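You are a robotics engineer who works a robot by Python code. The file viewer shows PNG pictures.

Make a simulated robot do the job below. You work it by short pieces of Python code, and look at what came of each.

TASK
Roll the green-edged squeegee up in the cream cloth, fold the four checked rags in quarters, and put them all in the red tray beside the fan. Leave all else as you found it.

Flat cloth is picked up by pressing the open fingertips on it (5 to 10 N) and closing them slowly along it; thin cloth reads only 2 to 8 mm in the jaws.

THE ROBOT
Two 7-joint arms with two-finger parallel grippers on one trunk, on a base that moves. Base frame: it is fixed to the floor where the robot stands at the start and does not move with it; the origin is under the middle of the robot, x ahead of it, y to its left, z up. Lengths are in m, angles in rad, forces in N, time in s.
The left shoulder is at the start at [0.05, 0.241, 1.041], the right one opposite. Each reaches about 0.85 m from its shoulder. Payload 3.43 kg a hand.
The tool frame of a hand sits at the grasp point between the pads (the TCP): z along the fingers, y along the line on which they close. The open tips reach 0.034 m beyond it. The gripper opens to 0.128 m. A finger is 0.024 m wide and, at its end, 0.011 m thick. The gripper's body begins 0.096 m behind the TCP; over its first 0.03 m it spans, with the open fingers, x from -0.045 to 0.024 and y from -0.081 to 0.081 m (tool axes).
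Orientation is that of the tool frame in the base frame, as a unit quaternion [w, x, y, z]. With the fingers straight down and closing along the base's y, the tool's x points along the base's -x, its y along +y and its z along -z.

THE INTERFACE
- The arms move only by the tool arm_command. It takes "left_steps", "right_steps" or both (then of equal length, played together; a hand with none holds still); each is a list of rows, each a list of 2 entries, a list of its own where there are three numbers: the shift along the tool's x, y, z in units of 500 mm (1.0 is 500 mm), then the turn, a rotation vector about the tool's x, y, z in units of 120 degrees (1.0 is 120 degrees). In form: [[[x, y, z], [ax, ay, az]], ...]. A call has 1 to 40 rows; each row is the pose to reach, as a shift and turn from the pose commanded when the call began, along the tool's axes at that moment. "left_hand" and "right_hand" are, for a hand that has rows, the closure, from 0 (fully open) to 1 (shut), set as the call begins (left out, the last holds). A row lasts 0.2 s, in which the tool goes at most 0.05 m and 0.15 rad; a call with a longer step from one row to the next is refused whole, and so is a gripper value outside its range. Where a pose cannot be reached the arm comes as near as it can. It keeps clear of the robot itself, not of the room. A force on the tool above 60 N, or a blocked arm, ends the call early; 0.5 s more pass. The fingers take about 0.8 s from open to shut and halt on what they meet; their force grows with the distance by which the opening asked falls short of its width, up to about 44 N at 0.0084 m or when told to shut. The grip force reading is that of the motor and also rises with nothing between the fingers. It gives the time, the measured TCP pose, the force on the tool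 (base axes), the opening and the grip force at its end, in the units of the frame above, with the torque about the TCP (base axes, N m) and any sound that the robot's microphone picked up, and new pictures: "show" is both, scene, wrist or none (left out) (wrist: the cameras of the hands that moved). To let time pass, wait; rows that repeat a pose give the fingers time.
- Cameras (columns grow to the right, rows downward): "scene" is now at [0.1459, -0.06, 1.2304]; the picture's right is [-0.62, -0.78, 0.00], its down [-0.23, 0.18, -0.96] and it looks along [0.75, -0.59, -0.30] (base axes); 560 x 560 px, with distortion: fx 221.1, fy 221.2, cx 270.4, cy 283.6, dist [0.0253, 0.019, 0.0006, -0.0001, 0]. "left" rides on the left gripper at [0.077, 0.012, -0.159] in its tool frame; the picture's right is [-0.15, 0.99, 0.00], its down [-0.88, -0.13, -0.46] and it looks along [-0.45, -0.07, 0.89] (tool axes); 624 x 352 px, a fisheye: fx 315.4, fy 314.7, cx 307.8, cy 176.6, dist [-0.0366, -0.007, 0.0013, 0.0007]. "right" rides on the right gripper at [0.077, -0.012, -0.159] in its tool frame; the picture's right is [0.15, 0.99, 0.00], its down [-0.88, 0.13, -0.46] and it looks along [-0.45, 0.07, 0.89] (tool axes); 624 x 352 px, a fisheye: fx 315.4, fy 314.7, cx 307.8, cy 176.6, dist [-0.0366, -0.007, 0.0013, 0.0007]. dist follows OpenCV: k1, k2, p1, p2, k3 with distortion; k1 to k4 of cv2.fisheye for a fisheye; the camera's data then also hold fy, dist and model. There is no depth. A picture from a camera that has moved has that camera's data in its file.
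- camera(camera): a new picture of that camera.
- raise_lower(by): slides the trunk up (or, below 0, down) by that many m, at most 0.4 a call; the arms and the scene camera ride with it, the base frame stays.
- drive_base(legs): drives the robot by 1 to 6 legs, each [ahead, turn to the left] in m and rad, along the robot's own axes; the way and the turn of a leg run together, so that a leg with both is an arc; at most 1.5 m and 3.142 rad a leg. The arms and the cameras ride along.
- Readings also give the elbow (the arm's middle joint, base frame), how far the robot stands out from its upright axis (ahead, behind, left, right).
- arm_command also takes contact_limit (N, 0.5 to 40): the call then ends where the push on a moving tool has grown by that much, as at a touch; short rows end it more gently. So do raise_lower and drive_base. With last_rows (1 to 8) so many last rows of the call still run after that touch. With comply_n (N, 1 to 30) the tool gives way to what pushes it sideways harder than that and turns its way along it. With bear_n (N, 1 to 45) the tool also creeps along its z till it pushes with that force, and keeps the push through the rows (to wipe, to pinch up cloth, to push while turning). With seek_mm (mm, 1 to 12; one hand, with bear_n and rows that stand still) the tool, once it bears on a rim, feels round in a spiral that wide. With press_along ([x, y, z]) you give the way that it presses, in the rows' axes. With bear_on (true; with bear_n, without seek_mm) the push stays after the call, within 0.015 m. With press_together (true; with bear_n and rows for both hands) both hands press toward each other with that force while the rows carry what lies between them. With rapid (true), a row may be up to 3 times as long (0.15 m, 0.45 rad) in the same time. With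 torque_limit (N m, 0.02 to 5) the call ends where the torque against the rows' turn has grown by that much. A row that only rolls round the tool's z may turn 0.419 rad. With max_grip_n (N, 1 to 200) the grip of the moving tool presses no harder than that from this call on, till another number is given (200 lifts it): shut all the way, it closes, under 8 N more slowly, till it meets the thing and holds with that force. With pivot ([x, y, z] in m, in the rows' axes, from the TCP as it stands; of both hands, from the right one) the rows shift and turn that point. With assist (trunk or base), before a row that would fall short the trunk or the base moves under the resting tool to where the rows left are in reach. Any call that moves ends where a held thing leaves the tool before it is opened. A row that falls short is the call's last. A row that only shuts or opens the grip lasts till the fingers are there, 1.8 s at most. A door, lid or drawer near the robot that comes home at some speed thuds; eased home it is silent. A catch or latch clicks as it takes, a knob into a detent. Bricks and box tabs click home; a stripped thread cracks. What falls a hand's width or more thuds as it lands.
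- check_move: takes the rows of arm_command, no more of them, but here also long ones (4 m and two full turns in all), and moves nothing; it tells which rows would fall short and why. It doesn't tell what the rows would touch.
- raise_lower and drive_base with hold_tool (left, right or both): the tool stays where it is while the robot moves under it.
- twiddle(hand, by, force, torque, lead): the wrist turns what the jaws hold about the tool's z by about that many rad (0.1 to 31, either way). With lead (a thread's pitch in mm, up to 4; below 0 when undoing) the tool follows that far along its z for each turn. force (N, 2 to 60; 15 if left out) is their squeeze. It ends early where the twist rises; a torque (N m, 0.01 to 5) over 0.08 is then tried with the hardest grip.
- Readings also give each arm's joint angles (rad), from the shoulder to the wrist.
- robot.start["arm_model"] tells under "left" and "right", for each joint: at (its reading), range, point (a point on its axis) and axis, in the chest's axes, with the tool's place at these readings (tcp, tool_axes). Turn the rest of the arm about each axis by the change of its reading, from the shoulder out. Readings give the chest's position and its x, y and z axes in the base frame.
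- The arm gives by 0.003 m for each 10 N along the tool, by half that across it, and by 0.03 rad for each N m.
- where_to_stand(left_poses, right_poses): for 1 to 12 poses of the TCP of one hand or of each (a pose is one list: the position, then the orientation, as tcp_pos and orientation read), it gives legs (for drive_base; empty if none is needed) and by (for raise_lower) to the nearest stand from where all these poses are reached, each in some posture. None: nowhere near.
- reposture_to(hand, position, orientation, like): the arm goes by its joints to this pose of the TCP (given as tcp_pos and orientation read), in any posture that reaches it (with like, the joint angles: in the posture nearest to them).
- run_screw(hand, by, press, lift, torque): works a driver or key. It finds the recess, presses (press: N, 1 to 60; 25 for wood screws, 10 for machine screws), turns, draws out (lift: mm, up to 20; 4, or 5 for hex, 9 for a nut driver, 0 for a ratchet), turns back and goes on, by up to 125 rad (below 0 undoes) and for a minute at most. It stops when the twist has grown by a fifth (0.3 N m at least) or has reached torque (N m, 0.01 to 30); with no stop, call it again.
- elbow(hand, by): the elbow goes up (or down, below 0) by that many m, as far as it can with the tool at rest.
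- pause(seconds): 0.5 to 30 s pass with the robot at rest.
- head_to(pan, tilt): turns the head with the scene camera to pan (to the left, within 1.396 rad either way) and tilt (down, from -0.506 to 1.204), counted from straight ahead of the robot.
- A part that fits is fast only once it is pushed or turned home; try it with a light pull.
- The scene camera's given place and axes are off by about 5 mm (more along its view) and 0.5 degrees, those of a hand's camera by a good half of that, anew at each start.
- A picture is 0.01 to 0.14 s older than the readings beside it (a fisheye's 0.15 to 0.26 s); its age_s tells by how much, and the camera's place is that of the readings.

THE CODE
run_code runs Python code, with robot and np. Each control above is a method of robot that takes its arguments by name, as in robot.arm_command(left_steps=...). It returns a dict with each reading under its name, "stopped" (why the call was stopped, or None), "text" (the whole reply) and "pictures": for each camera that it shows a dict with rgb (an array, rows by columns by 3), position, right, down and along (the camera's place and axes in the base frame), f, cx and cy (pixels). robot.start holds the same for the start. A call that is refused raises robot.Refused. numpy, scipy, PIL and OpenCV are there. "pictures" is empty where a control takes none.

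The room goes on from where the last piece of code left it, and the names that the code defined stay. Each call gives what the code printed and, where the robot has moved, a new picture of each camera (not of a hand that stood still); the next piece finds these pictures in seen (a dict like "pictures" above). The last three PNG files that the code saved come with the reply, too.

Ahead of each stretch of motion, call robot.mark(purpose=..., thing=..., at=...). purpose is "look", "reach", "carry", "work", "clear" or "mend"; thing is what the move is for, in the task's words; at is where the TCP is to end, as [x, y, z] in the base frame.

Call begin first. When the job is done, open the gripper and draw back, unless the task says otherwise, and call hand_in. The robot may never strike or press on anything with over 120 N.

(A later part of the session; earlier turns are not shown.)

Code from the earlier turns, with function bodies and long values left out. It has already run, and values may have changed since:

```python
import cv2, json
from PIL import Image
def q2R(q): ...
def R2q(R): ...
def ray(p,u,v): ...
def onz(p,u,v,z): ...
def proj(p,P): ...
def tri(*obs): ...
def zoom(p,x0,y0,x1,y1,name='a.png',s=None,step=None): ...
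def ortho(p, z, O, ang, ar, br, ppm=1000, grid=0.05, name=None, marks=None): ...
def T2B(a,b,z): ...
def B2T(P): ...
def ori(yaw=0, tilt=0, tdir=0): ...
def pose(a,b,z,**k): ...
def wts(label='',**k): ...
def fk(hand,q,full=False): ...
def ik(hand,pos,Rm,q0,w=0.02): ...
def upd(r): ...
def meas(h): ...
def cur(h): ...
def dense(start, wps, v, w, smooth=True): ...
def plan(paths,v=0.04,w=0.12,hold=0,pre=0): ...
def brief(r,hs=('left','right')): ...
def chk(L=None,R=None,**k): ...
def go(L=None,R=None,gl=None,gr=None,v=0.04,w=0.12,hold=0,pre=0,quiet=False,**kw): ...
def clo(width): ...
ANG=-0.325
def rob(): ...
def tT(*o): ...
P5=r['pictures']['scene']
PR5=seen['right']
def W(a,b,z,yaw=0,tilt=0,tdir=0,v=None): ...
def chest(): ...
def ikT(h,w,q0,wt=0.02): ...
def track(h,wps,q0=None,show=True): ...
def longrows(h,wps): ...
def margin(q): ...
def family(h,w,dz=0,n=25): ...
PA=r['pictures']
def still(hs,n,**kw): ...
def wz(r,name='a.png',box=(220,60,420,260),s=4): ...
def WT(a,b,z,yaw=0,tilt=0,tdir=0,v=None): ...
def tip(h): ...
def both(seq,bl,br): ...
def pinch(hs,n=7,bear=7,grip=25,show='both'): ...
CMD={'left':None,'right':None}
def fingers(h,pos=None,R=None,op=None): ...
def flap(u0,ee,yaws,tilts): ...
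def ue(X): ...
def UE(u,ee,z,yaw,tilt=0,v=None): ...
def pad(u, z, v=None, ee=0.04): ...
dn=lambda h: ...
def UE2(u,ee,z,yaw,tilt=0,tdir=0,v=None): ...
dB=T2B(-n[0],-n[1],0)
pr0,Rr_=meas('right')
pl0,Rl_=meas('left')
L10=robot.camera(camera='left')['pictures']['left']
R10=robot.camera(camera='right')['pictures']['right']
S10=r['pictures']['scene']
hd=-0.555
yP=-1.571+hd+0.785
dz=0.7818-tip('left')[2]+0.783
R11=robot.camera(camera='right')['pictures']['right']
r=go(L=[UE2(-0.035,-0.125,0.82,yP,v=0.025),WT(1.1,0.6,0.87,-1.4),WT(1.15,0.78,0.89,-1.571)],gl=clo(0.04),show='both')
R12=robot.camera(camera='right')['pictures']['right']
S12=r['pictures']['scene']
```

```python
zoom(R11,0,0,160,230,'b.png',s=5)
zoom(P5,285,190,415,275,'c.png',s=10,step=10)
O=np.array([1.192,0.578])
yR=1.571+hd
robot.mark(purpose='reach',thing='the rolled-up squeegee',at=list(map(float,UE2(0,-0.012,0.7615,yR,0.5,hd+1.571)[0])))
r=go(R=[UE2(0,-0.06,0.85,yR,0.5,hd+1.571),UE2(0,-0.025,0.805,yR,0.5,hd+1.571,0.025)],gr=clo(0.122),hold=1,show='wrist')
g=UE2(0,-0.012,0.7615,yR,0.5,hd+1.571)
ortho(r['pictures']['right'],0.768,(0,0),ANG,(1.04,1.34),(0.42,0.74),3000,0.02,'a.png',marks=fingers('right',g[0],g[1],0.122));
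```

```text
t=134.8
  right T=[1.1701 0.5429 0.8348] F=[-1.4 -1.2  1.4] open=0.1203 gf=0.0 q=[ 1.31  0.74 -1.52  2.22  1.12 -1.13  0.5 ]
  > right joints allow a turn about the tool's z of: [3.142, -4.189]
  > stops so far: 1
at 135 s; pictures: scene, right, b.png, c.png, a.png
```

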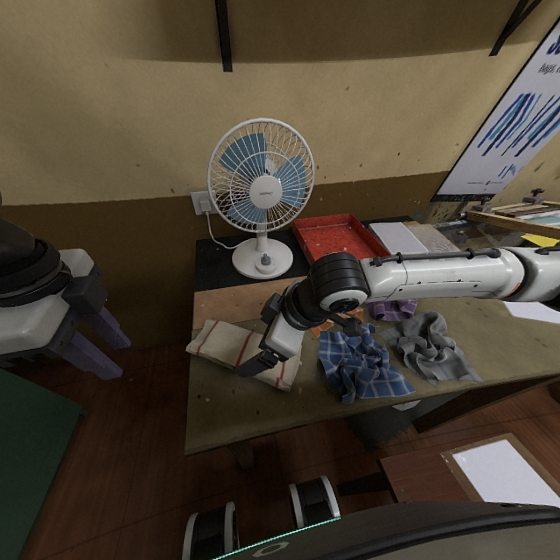

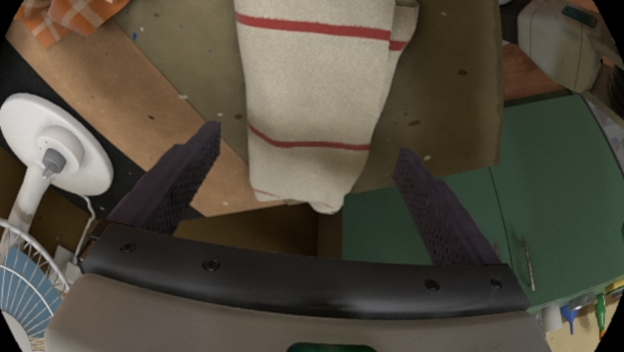

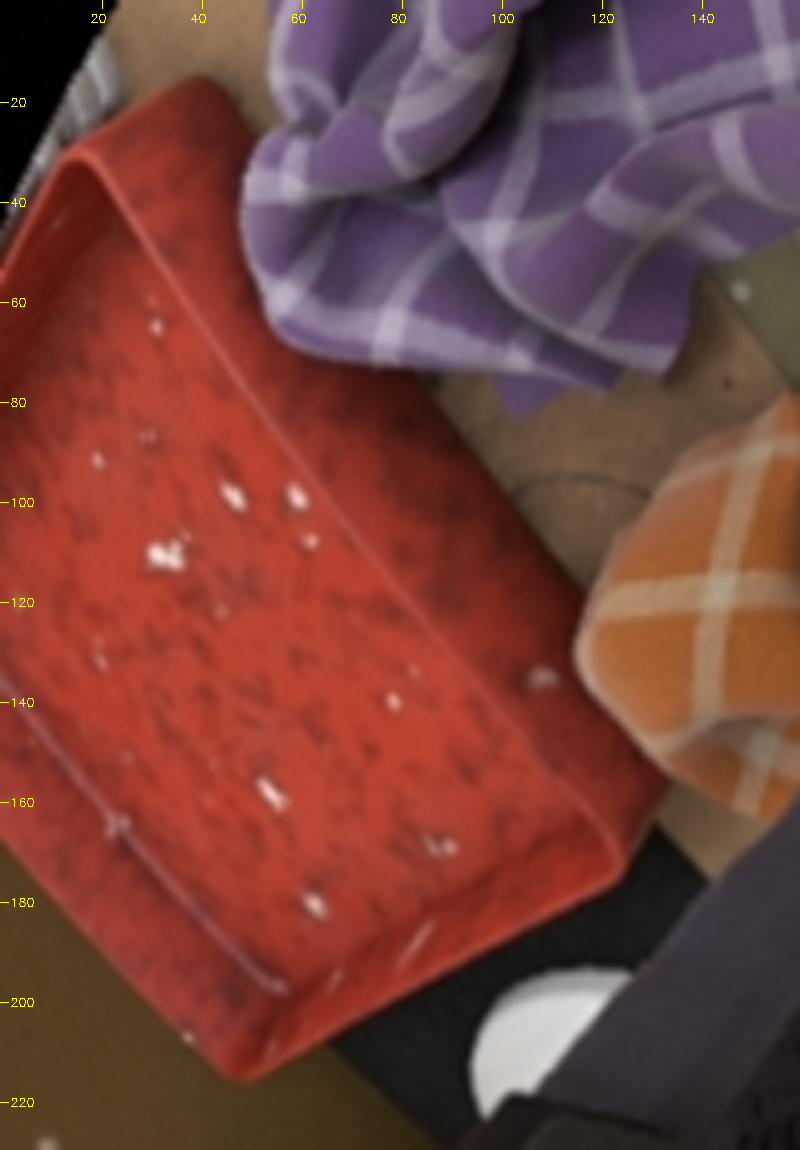

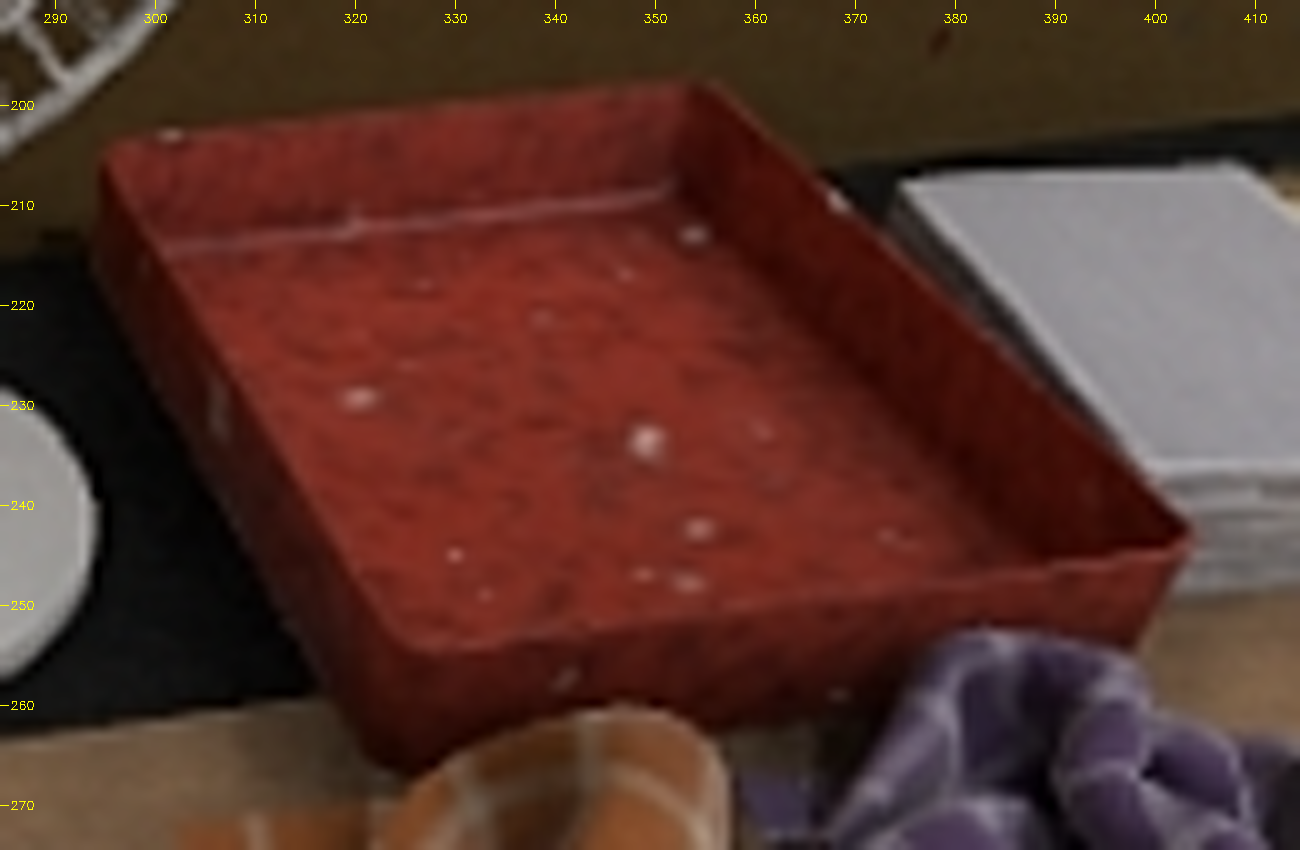

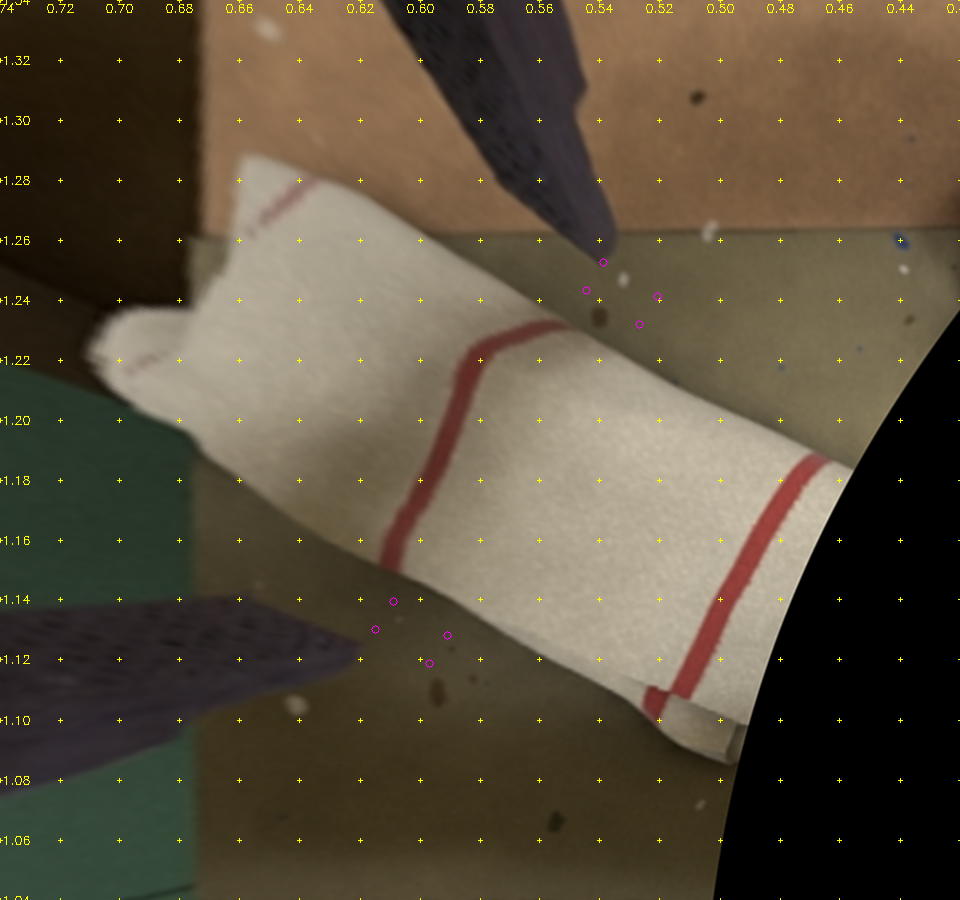

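```python
for nme,o in [('rim FL',((P5,325,254),(R11,123.5,174))),('rim FR',((P5,403,243),(R11,16,29.5))),('rim BL',((P5,295,204.5),(R11,48,215))),('spot1',((P5,349,233.5),(R11,32.5,110.5))),('spot2',((P5,320.3,229.3),(R11,62.5,180.5))),('spot3',((P5,354.3,242.3),(R11,46,98.5)))]:
    print(nme,tT(*o))
g=UE2(-0.002,-0.012,0.7615,yR,0.5,hd+1.571,0.015)
r=go(R=[g],quiet=True)
r=go(R=[g],gr=1.0,max_grip_n=25,hold=1,show='wrist')
```

```text
rim FL (array([1.3746, 0.3251, 0.8021]), [0.0005, 0.0005])
rim FR (array([1.3693, 0.0945, 0.8068]), [0.0009, 0.0009])
rim BL (array([1.6699, 0.3275, 0.799 ]), [0.0033, 0.0033])
spot1 (array([1.515 , 0.1756, 0.7569]), [0.0008, 0.0008])
spot2 (array([1.5065, 0.2886, 0.7975]), [0.0029, 0.0029])
spot3 (array([1.4632, 0.1817, 0.7577]), [0.0005, 0.0005])
t=138.3
  right T=[1.1758 0.5549 0.7917] F=[-1.9 -0.3 -1.2] open=0.0880 gf=21.8 q=[ 1.23  0.69 -1.57  2.14  1.   -1.08  0.51]
  > right joints allow a turn about the tool's z of: [3.316, -4.363]
  > stops so far: 1
at 138 s; pictures: scene, right
```

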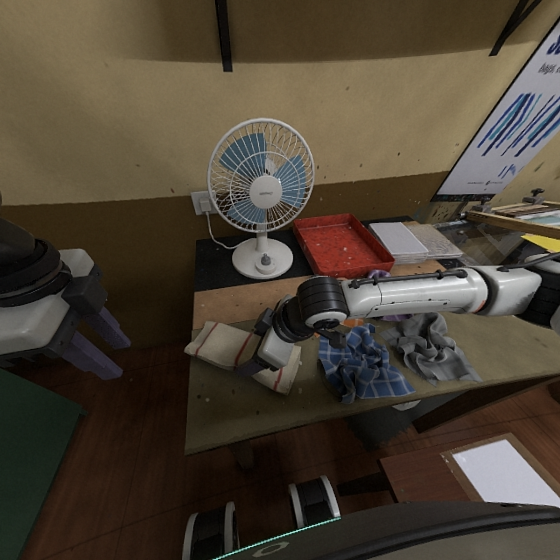

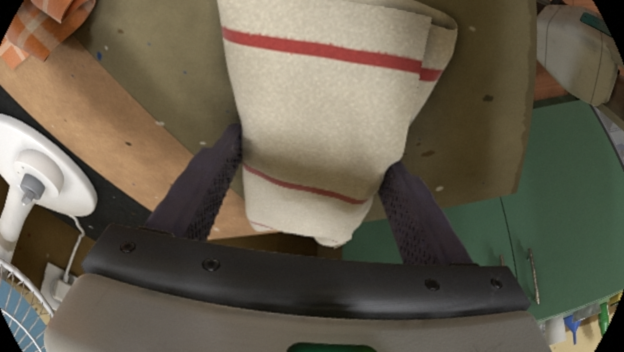

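```python
t_=tip('right')
Rp=[WT(t_[0],t_[1],0.80,yR,0.5,hd+1.571,0.02),WT(t_[0]+0.01,t_[1]-0.03,0.85,yR-0.1,0.5,hd+1.471),WT(1.27,0.33,0.855,0.25,0.5,0.25),WT(1.42,0.22,0.85,0,0.5,0),WT(1.51,0.215,0.835,0,0.5,0),WT(1.512,0.222,0.785,0,0.5,0,0.02),WT(1.512,0.249,0.773,0,0.5,0,0.015)]
robot.mark(purpose='carry',thing='the rolled-up squeegee',at=list(map(float,WT(1.512,0.249,0.7655,0,0.5,0)[0])))
c=chk(R=Rp)
if 'every row' in c['text']:
    r=go(R=Rp,show='both'); print(tip('right'))
```

```text
22 rows: every row is in reach
t=143.2
  right T=[1.4955 0.2489 0.8003] F=[-2.8 -1.3 -1.4] open=0.0880 gf=21.2 q=[ 1.34  0.58 -1.41  0.84  1.26 -0.98  0.31]
  > right joints allow a turn about the tool's z of: [2.793, -3.316]
  > stops so far: 1
[1.5117 0.2489 0.7704]
at 143 s; pictures: scene, right
```

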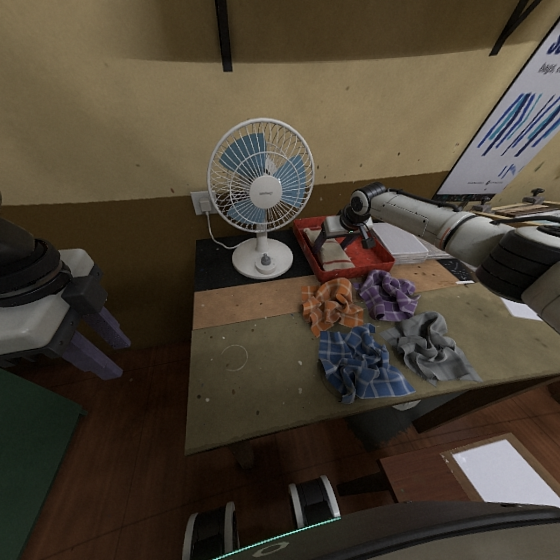

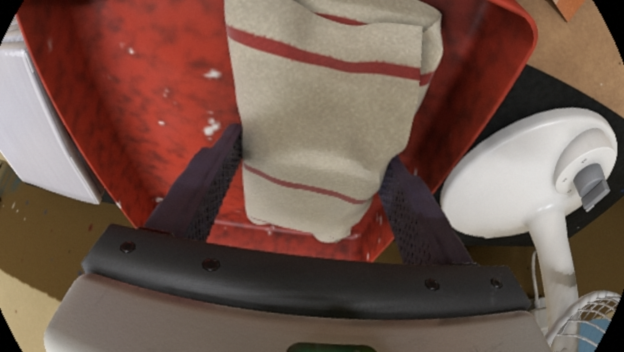

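```python
r=go(R=[WT(1.512,0.249,0.7675,0,0.5,0,0.004)])
print(tip('right'))
robot.mark(purpose='clear',thing='the rolled-up squeegee',at=list(map(float,T2B(1.2,0.3,0.93))))
r=go(R=[WT(1.512,0.246,0.7675,0,0.5,0,0.002),WT(1.495,0.245,0.80,0,0.5,0,0.012),WT(1.46,0.23,0.84,0,0.45,0,0.025)],gr=clo(0.102),max_grip_n=200,pre=2,hold=1,show='wrist')
RT=r['pictures']['right']
r=go(R=[WT(1.17,0.33,0.90,0,0,0)],gr=clo(0.12),hold=1,show='both')
R13=r['pictures']['right']; S13=r['pictures']['scene']
zoom(RT,100,0,560,280,'a.png',s=3)
zoom(R13,150,0,480,270,'b.png',s=4)
```

```text
t=144.0
  right T=[1.4957 0.2488 0.796 ] F=[-1.5 -1.3 -0.5] open=0.0880 gf=21.4 q=[ 1.33  0.58 -1.41  0.84  1.26 -0.97  0.31]
  > right joints allow a turn about the tool's z of: [2.793, -3.316]
  > stops so far: 1
[1.512  0.2489 0.7661]
t=146.8
  right T=[1.4449 0.2292 0.869 ] F=[-0.4  0.2 -0.9] open=0.1021 gf=0.0 q=[ 1.44  0.8  -1.41  1.18  1.29 -1.18  0.41]
  > right joints allow a turn about the tool's z of: [2.618, -3.316]
  > stops so far: 1
t=149.2
  right T=[1.1704 0.3295 0.9336] F=[ 0.8 -0.8 -2.7] open=0.1199 gf=0.1 q=[ 1.57  1.04 -1.36  2.05  1.68 -1.76  1.02]
  > right joints allow a turn about the tool's z of: [1.92, -4.014]
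  > stops so far: 1
at 149 s; pictures: scene, right, a.png, b.png
```

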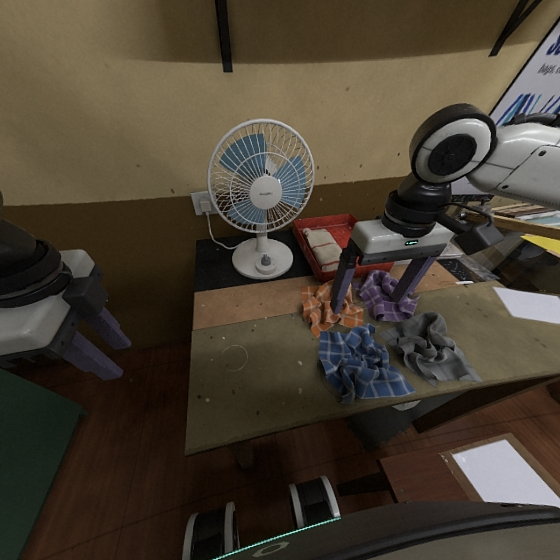

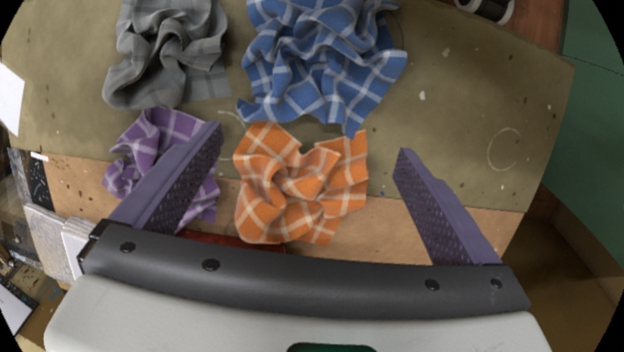

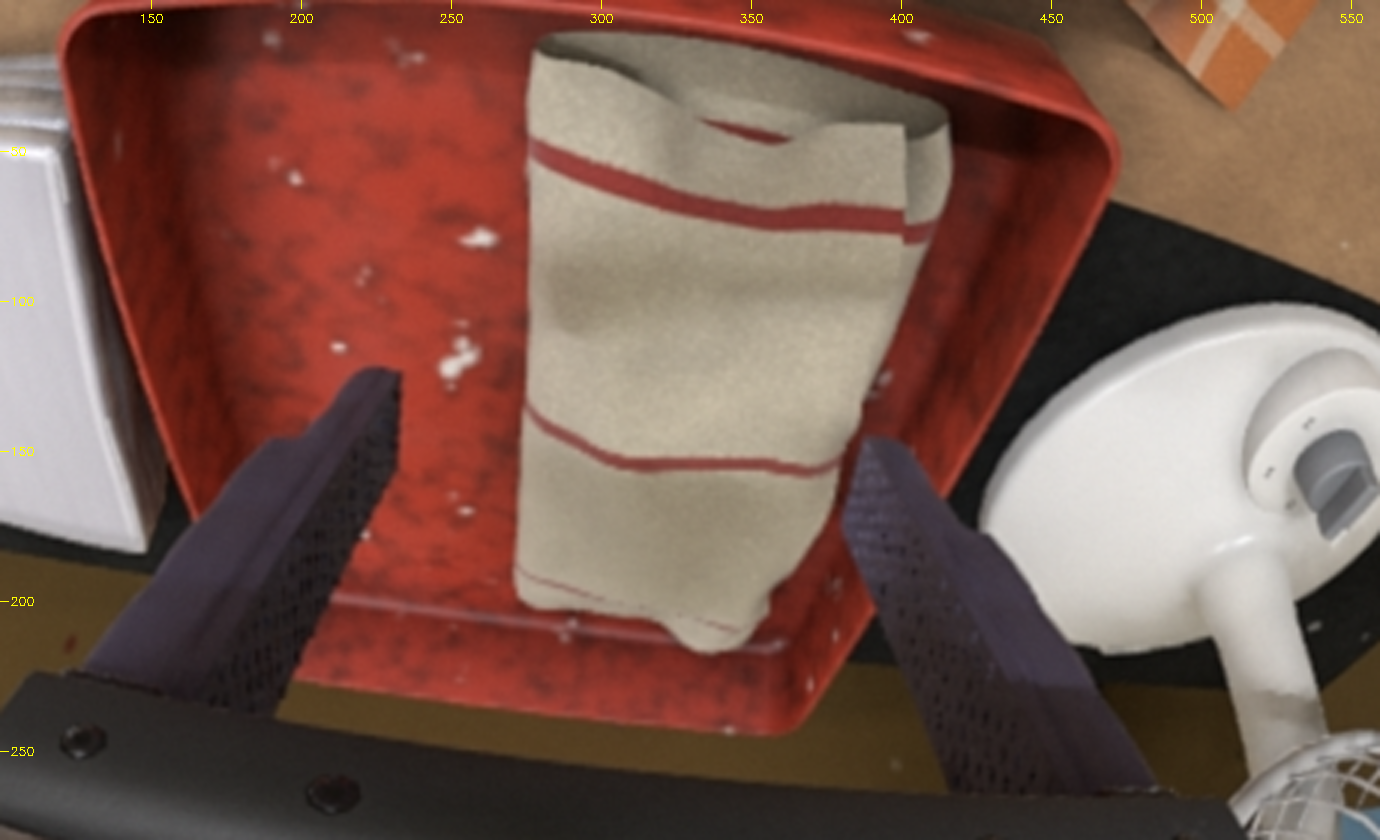

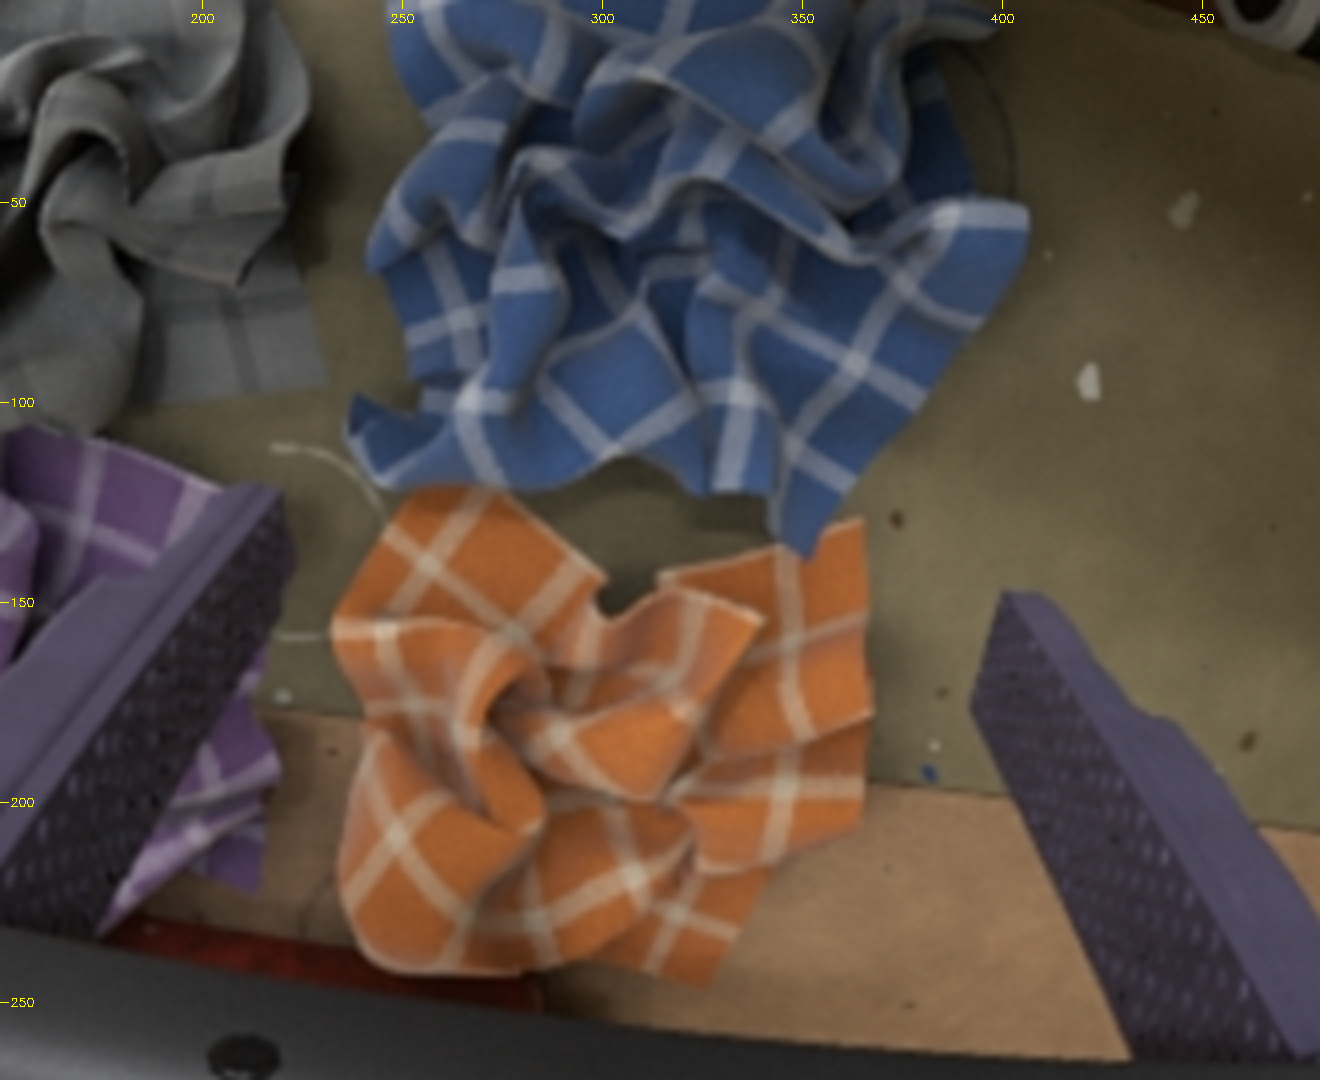

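```python
def mosaic(items,name='a.png',size=460):
    ims=[]
    for p,X,half in items:
        u,v=proj(p,T2B(*X))[0]; x0=int(round(u))-half; y0=int(round(v))-half
        pad_=cv2.copyMakeBorder(p['rgb'],200,200,200,200,cv2.BORDER_CONSTANT)
        s=size/(2*half)
        im=cv2.resize(pad_[y0+200:y0+200+2*half,x0+200:x0+200+2*half],(size,size),interpolation=cv2.INTER_CUBIC).copy()
        m=np.percentile(im,98); im=np.clip(im.astype(float)*min(2.0,235/max(m,1)),0,255).astype(np.uint8)
        st=10 if half<=50 else 20
        for x in range((x0//st+1)*st,x0+2*half,st):
            Xp=int((x-x0+.5)*s); cv2.line(im,(Xp,0),(Xp,6),(255,255,0),1); cv2.putText(im,str(x),(Xp-12,18),0,0.35,(255,255,0),1)
        for y in range((y0//st+1)*st,y0+2*half,st):
            Yp=int((y-y0+.5)*s); cv2.line(im,(0,Yp),(6,Yp),(255,255,0),1); cv2.putText(im,str(y),(8,Yp+4),0,0.35,(255,255,0),1)
        ims.append(im)
    while len(ims)%3 and len(ims)>3: ims.append(np.zeros_like(ims[0]))
    Image.fromarray(np.vstack([np.hstack(ims[i:i+3]) for i in range(0,len(ims),3)])).save(name)
X=(1.06,0.39,0.765)
mosaic([(PR5,X,45),(R11,X,45),(R10,X,45),(S13,X,25),(P5,X,25),(PA['right'],X,50)])
ortho(R11,0.76,(0,0),ANG,(1.0,1.26),(0.2,0.46),3500,0.02,'b.png');
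```

```text
at 149 s; pictures: a.png, b.png
```

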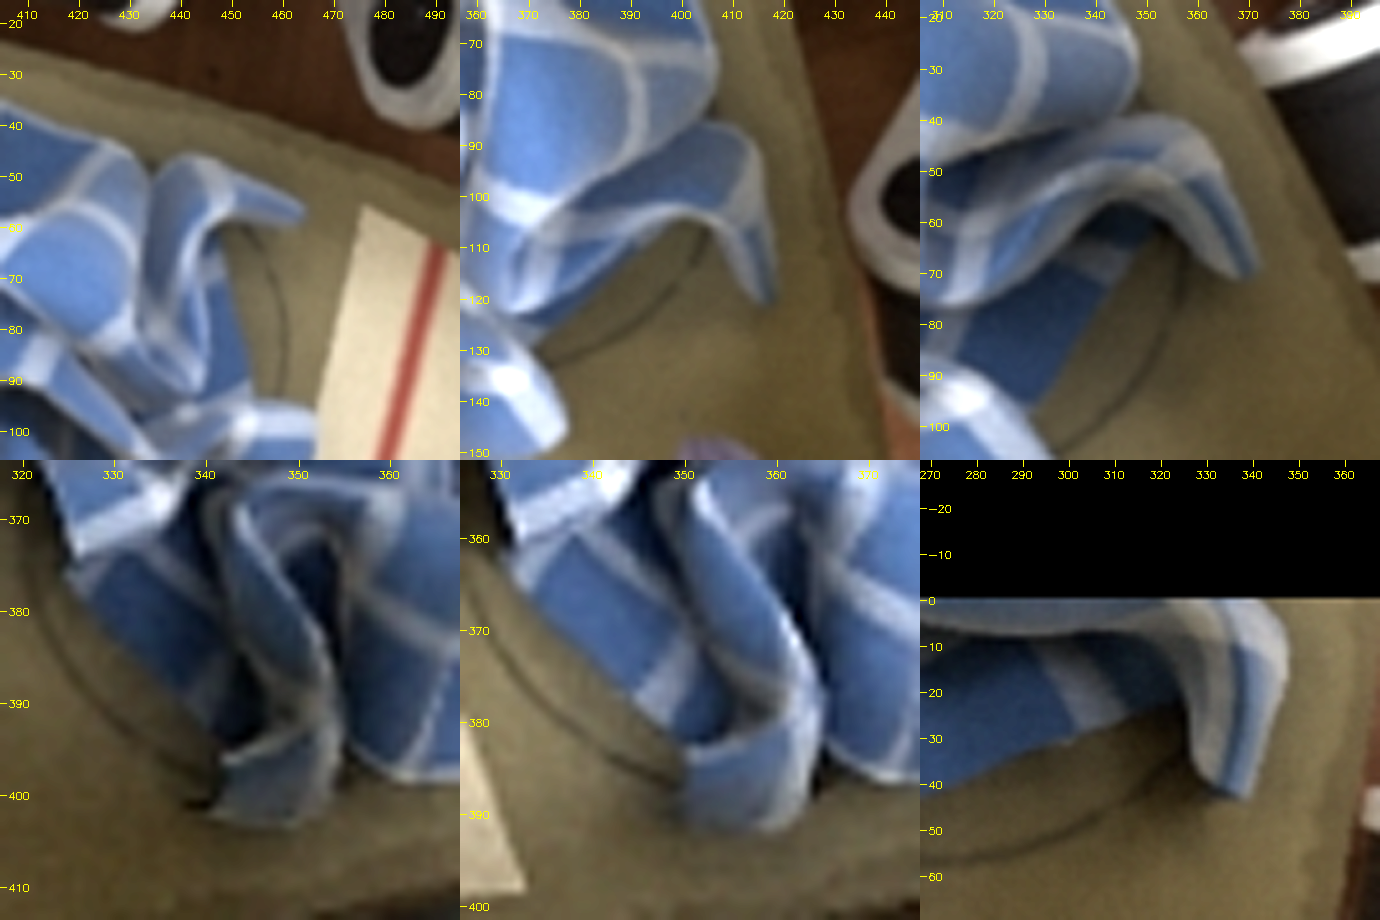

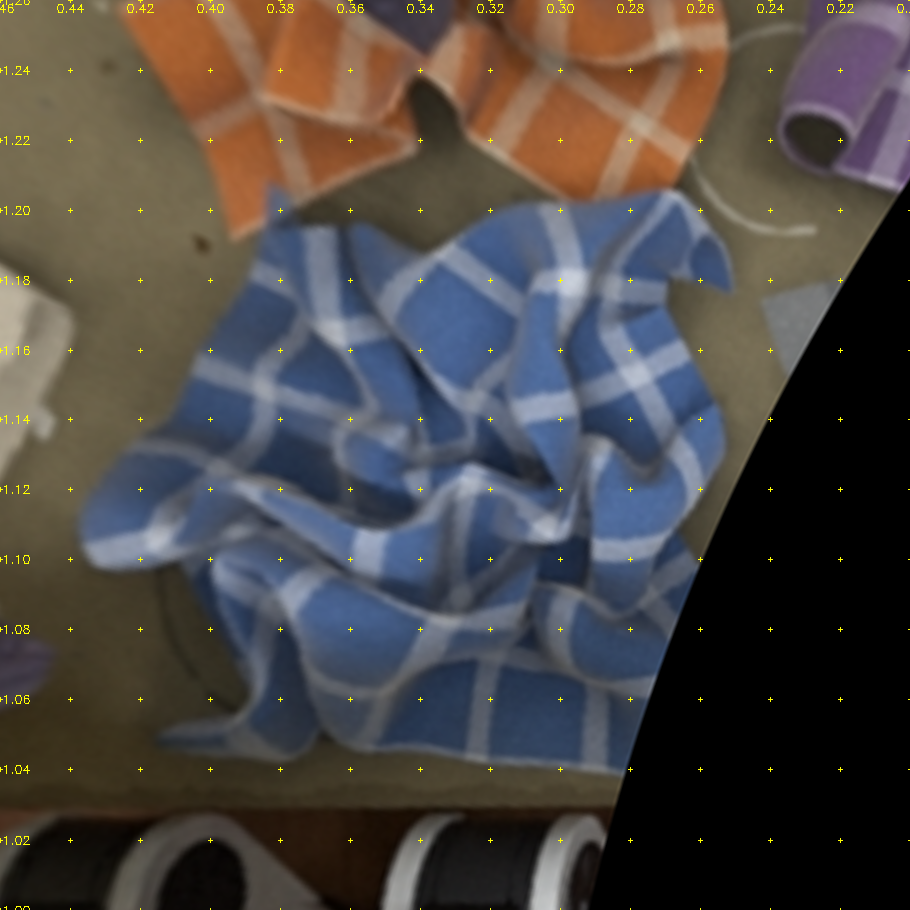

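```python
X=(1.195,0.378,0.765); Y=(1.18,0.26,0.765)
mosaic([(R13,X,35),(R11,X,35),(R10,X,35),(S13,X,20),(P5,X,20),(PA['right'],X,45)])
mosaic([(R13,Y,35),(R11,Y,35),(R10,Y,35),(S13,Y,20),(P5,Y,20),(PR5,Y,35)],'b.png')
```

```text
at 149 s; pictures: a.png, b.png
```

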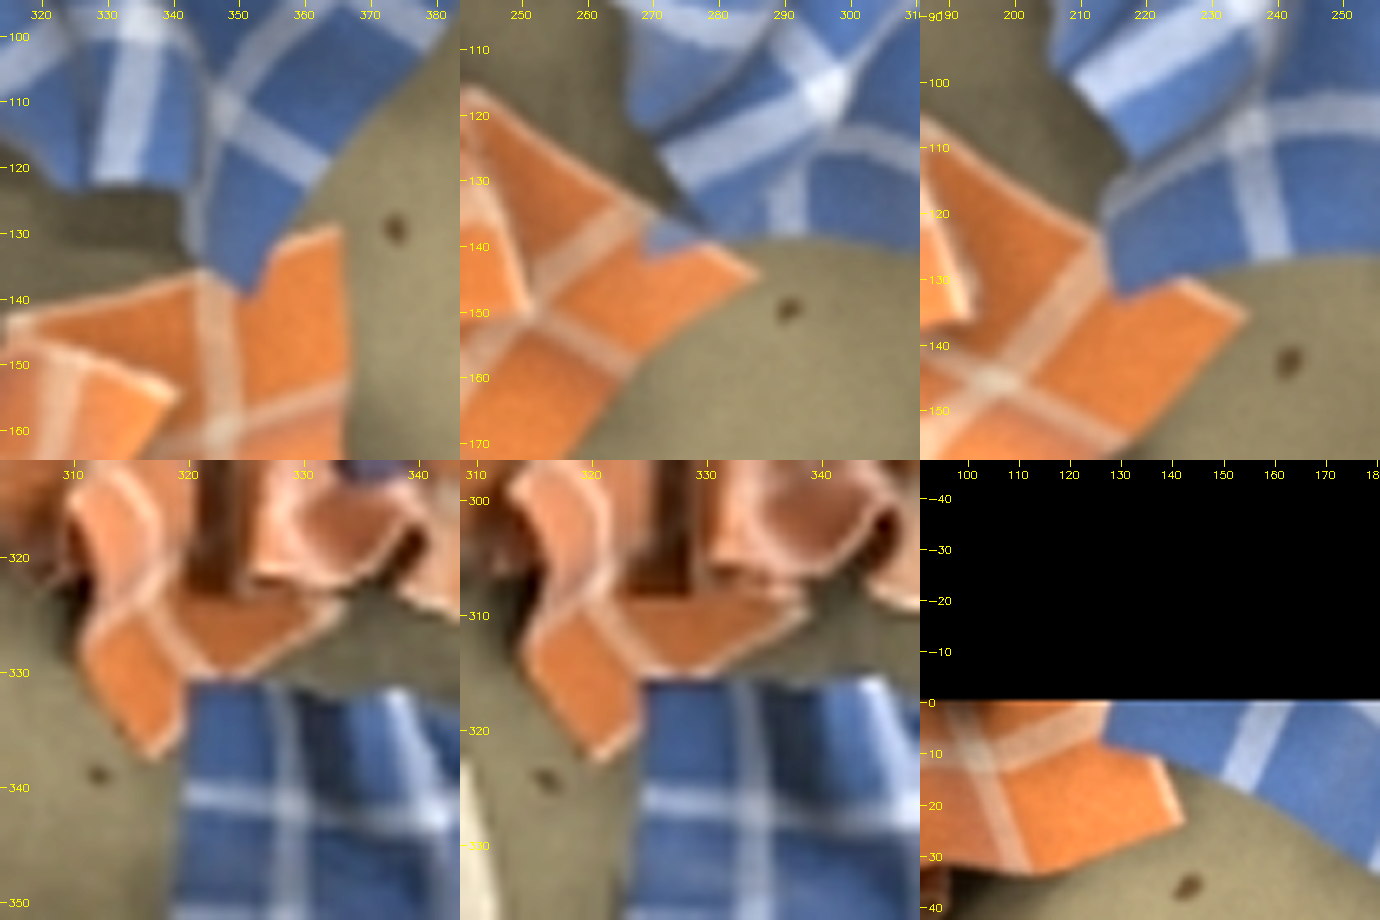

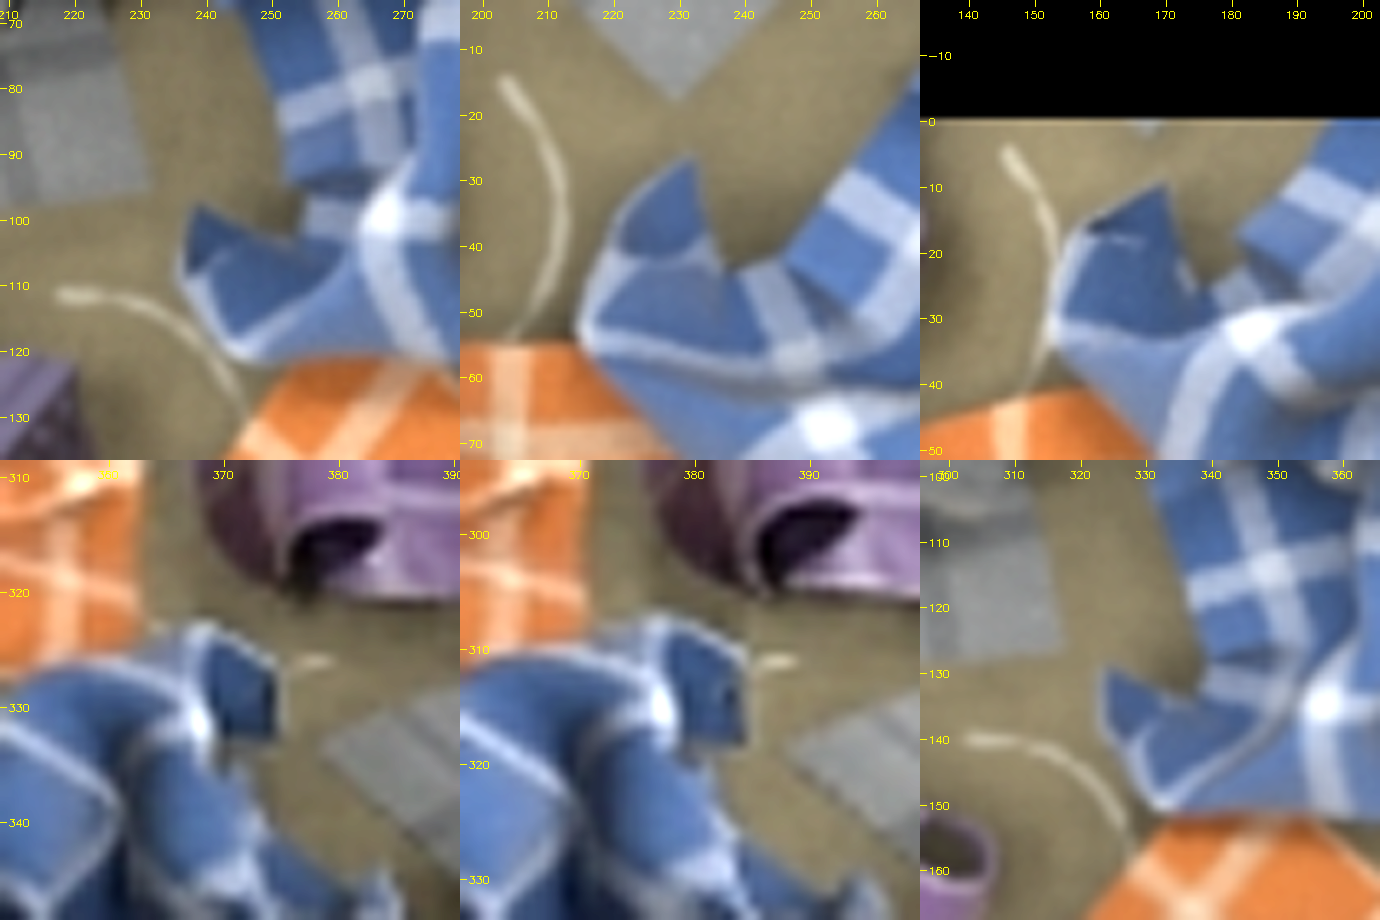

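```python
for nme,o in [('FL corner',((R13,351.5,139.5),(R11,268.5,142.5),(R10,216.5,133),(PA['right'],125,8))),
 ('FL left edge at stripe',((R13,362,121),(R11,290.5,138),(R10,239,126.5))),
 ('FL ridge end',((R13,333,123),(R11,273,128),(R10,211,103))),
 ('FR corner',((R13,239,97.5),(R11,232,26.5),(R10,169.5,9.5),(PR5,324.5,129))),
 ('FR ridge end',((R13,245,120.5),(R11,215.5,54),(R10,153.5,32),(PR5,332,150.5),(S13,368,323))),
 ('FR kink',((R13,236.5,108),(R11,220,40),(R10,157,18),(S13,374,326))),
 ('FR notch',((R13,253,103),(R11,237,44),(R10,175,26.5))),
 ('FR cross',((R13,267,99),(R11,253,66),(R10,183.5,32),(S13,367.5,331)))]:
    print(nme,tT(*o))
```

```text
FL corner (array([1.2082, 0.3846, 0.7587]), [0.0004, 0.0006, 0.0009, 0.0004])
FL left edge at stripe (array([1.1862, 0.3929, 0.7517]), [0.0002, 0.0001, 0.0002])
FL ridge end (array([1.1853, 0.3561, 0.7811]), [0.0009, 0.0004, 0.0008])
FR corner (array([1.1785, 0.2519, 0.7549]), [0.0006, 0.0003, 0.0004, 0.0004])
FR ridge end (array([1.1971, 0.2642, 0.7742]), [0.0012, 0.0008, 0.0008, 0.0017, 0.0033])
FR kink (array([1.185 , 0.2548, 0.7753]), [0.0002, 0.0013, 0.002, 0.0028])
FR notch (array([1.183 , 0.2696, 0.7548]), [0.0007, 0.0002, 0.0006])
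FR cross (array([1.1669, 0.2868, 0.7892]), [0.0013, 0.0002, 0.0012, 0.0023])
at 149 s; pictures: none, as the robot has not moved
```

```python
robot.mark(purpose='reach',thing='the blue checked rag',at=list(map(float,T2B(1.195,0.386,0.79))))
Lp=[WT(1.19,0.44,0.83,-1.571,0.15,0),WT(1.195,0.387,0.785,-1.571,0.15,0,0.025)]
Rp=[WT(1.18,0.17,0.87,1.07,0.15,1.571),WT(1.183,0.19,0.83,1.07,0.25,1.07,0.025)]
c=chk(L=Lp,R=Rp)
if 'every row' in c['text']:
    r=go(L=Lp,R=Rp,gl=clo(0.04),gr=clo(0.032),hold=1,show='both')
    g=WT(1.195,0.387,0.757,-1.571,0.15,0)
    ortho(r['pictures']['left'],0.755,(0,0),ANG,(1.10,1.28),(0.30,0.48),5000,0.02,'a.png',marks=fingers('left',g[0],g[1],0.04));
    g=WT(1.183,0.251,0.7555,1.07)
    ortho(r['pictures']['right'],0.76,(0,0),ANG,(1.10,1.28),(0.16,0.34),5000,0.02,'b.png',marks=fingers('right',g[0],g[1],0.032));
```

```text
13 rows: left hand would fall short: row 11, 12, 13 (row 11: the arm would meet the robot's body; short by 0.003 m and 0.0 rad; no clear posture reaches the last pose from here; it does with the tool turned by [-0.227, -0.122, -0.035] rad about the base axes; with assist the robot looks for a place from which the rows are in reach)
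at 149 s; pictures: scene
```

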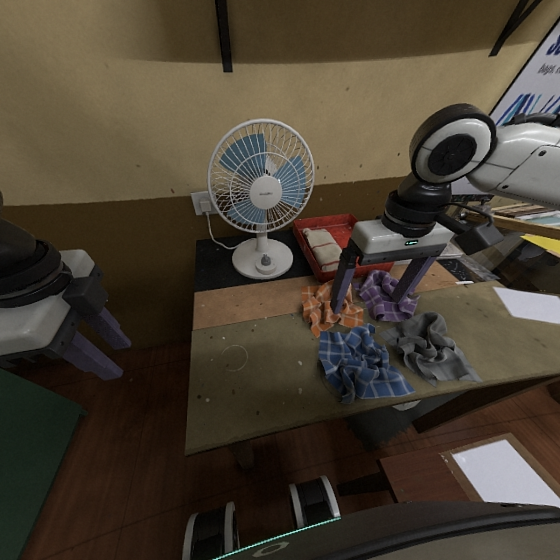

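```python
def ok(h,wps):
    t=robot.check_move(**{h+'_steps':longrows(h,wps)})['text']; return 'every row' in t,t
for a in (1.05,1.12,1.19,1.26,1.33):
    s=''
    for b in (0.36,0.39,0.42,0.45,0.48,0.52):
        o,t=ok('left',[WT(a,b+0.04,0.8,-1.571),WT(a,b,0.75,-1.571)]); s+=' %.2f:%s'%(b,'Y' if o else '-')
    print('left',a,s)
for a in (1.05,1.12,1.19,1.26,1.33):
    s=''
    for b in (-0.02,0.05,0.12,0.6,0.66,0.72):
        o,t=ok('right',[WT(a,b,0.8,1.0),WT(a,b,0.75,1.0)]); s+=' %.2f:%s'%(b,'Y' if o else '-')
    print('right',a,s)
print(ok('left',[WT(1.195,0.44,0.8,-1.571),WT(1.195,0.387,0.75,-1.571)]))
for t in(0.1,0.15,0.2): print(t,ok('left',[WT(1.195,0.44,0.8,-1.571,t,-1.2),WT(1.195,0.385,0.75,-1.571,t,-1.2)])[0])
```

```text
left 1.05  0.36:- 0.39:- 0.42:Y 0.45:Y 0.48:Y 0.52:Y
left 1.12  0.36:- 0.39:- 0.42:Y 0.45:Y 0.48:Y 0.52:Y
left 1.19  0.36:- 0.39:- 0.42:- 0.45:Y 0.48:Y 0.52:Y
left 1.26  0.36:- 0.39:- 0.42:- 0.45:- 0.48:Y 0.52:Y
left 1.33  0.36:- 0.39:- 0.42:- 0.45:- 0.48:- 0.52:Y
right 1.05  -0.02:Y 0.05:Y 0.12:Y 0.60:Y 0.66:Y 0.72:Y
right 1.12  -0.02:Y 0.05:Y 0.12:Y 0.60:Y 0.66:Y 0.72:-
right 1.19  -0.02:Y 0.05:Y 0.12:Y 0.60:Y 0.66:Y 0.72:-
right 1.26  -0.02:Y 0.05:Y 0.12:Y 0.60:Y 0.66:Y 0.72:-
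right 1.33  -0.02:- 0.05:Y 0.12:Y 0.60:Y 0.66:Y 0.72:-
(False, "left hand would fall short: row 2 (row 2: the arm would meet the robot's body; short by 0.075 m and 0.0 rad; no clear posture reaches the last pose from here; it does with the tool turned by [-0.471, -0.227, 0.0] rad about the base axes; with assist the robot looks for a place from which the rows are in reach)")
0.1 False
0.15 False
0.2 False
at 149 s; pictures: scene
```

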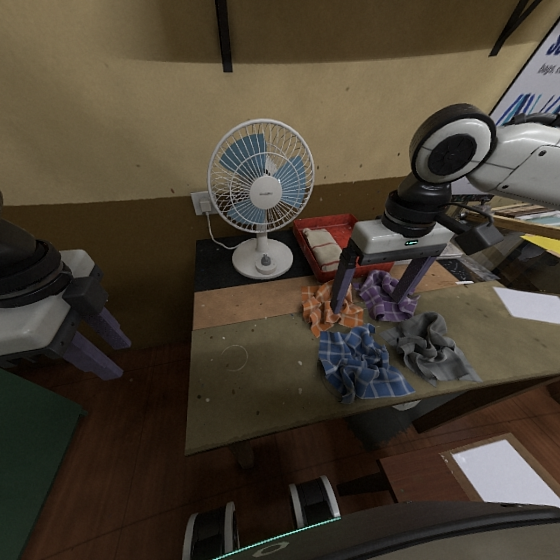

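```python
robot.mark(purpose='reach',thing='the blue checked rag',at=list(map(float,T2B(1.183,0.385,0.787))))
r=go(R=[WT(1.183,0.388,0.82,1.2),WT(1.183,0.387,0.775,1.4,v=0.02),WT(1.183,0.385,0.7555,1.4,v=0.012)],gr=1.0,hold=1,show='wrist')
print(tip('right'))
wz(r['pictures'])
```

```text
t=152.7
  right T=[1.1829 0.3853 0.789 ] F=[-0.2  1.3 -0.4] open=0.0000 gf=31.0 q=[ 1.33  0.86 -1.55  1.98  1.37 -1.49 -0.27]
  > right joints allow a turn about the tool's z of: [3.316, -2.618]
  > stops so far: 1
[1.1826 0.3853 0.755 ]
at 153 s; pictures: scene, right, a.png
```

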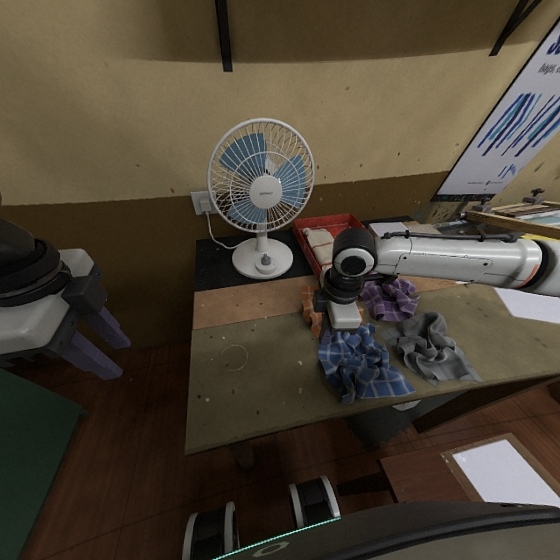

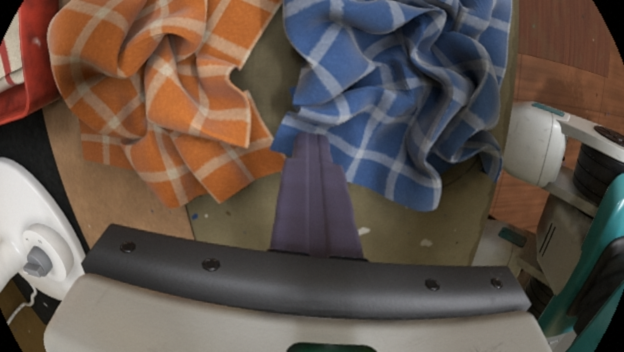

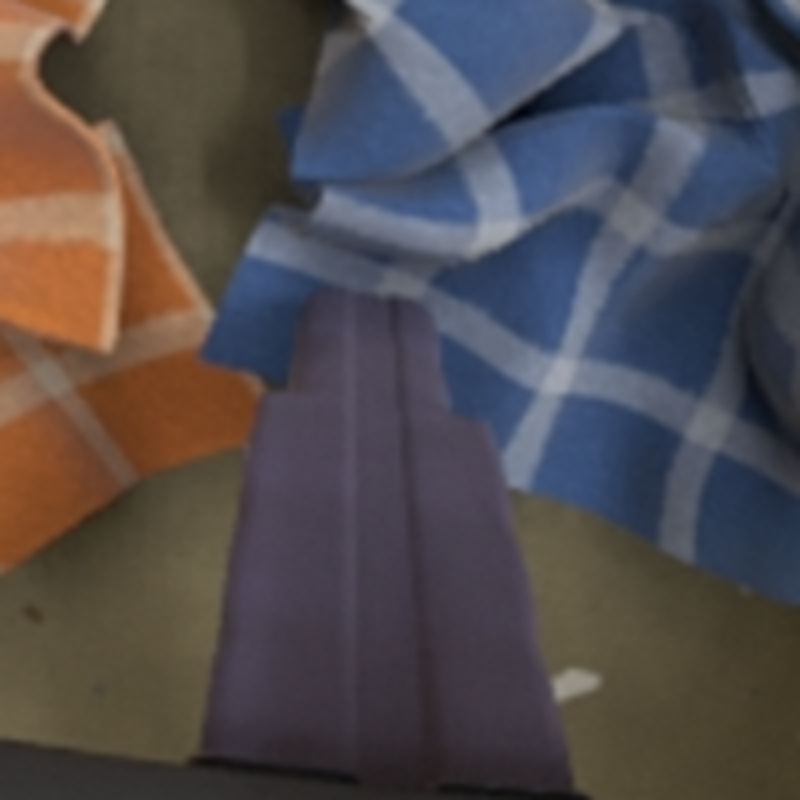

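```python
robot.mark(purpose='work',thing='the blue checked rag',at=list(map(float,T2B(1.172,0.475,0.787))))
r=go(R=[WT(1.183,0.385,0.7535,1.4,v=0.002),WT(1.175,0.41,0.7535,1.5,v=0.015),WT(1.172,0.475,0.7535,1.8,v=0.02)],bear_n=6,pre=1)
robot.mark(purpose='reach',thing='the blue checked rag',at=list(map(float,T2B(1.18,0.27,0.85))))
t_=tip('right')
r=go(R=[WT(t_[0],t_[1],0.81,1.8,v=0.025),WT(1.18,0.40,0.835,1.5),WT(1.18,0.27,0.835,1.2)],L=[WT(1.17,0.72,0.87,-1.3),WT(1.18,0.62,0.85,-1.0),WT(1.19,0.53,0.83,-0.8)],gr=clo(0.035),gl=clo(0.04),hold=1,show='both')
PC=r['pictures']
ortho(PC['right'],0.756,(0,0),ANG,(1.0,1.28),(0.18,0.54),3300,0.02,'a.png');
ortho(PC['left'],0.756,(0,0),ANG,(1.0,1.28),(0.24,0.60),3300,0.02,'b.png');
```

```text
t=155.0
  right T=[1.1724 0.4743 0.7876] F=[-2.1 -2.2  8.6] open=0.0000 gf=31.5 q=[ 1.34  0.6  -1.56  1.94  1.34 -1.52 -0.45]
  > right joints allow a turn about the tool's z of: [3.665, -2.443]
  > stops so far: 1
t=158.3
  left T=[1.1901 0.5304 0.8645] F=[-0.3  1.4 -0.2] open=0.0400 gf=0.1 q=[ 1.98 -0.05 -2.06  1.52  2.05 -1.13  0.56]
  right T=[1.1808 0.2706 0.8656] F=[-0.1  0.7 -0.4] open=0.0350 gf=0.1 q=[ 1.41  1.18 -1.39  2.    1.53 -1.63 -0.39]
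  > left joints allow a turn about the tool's z of: [3.665, -2.269]
  > right joints allow a turn about the tool's z of: [3.316, -2.618]
  > stops so far: 1
at 158 s; pictures: scene, right, left, a.png, b.png
```

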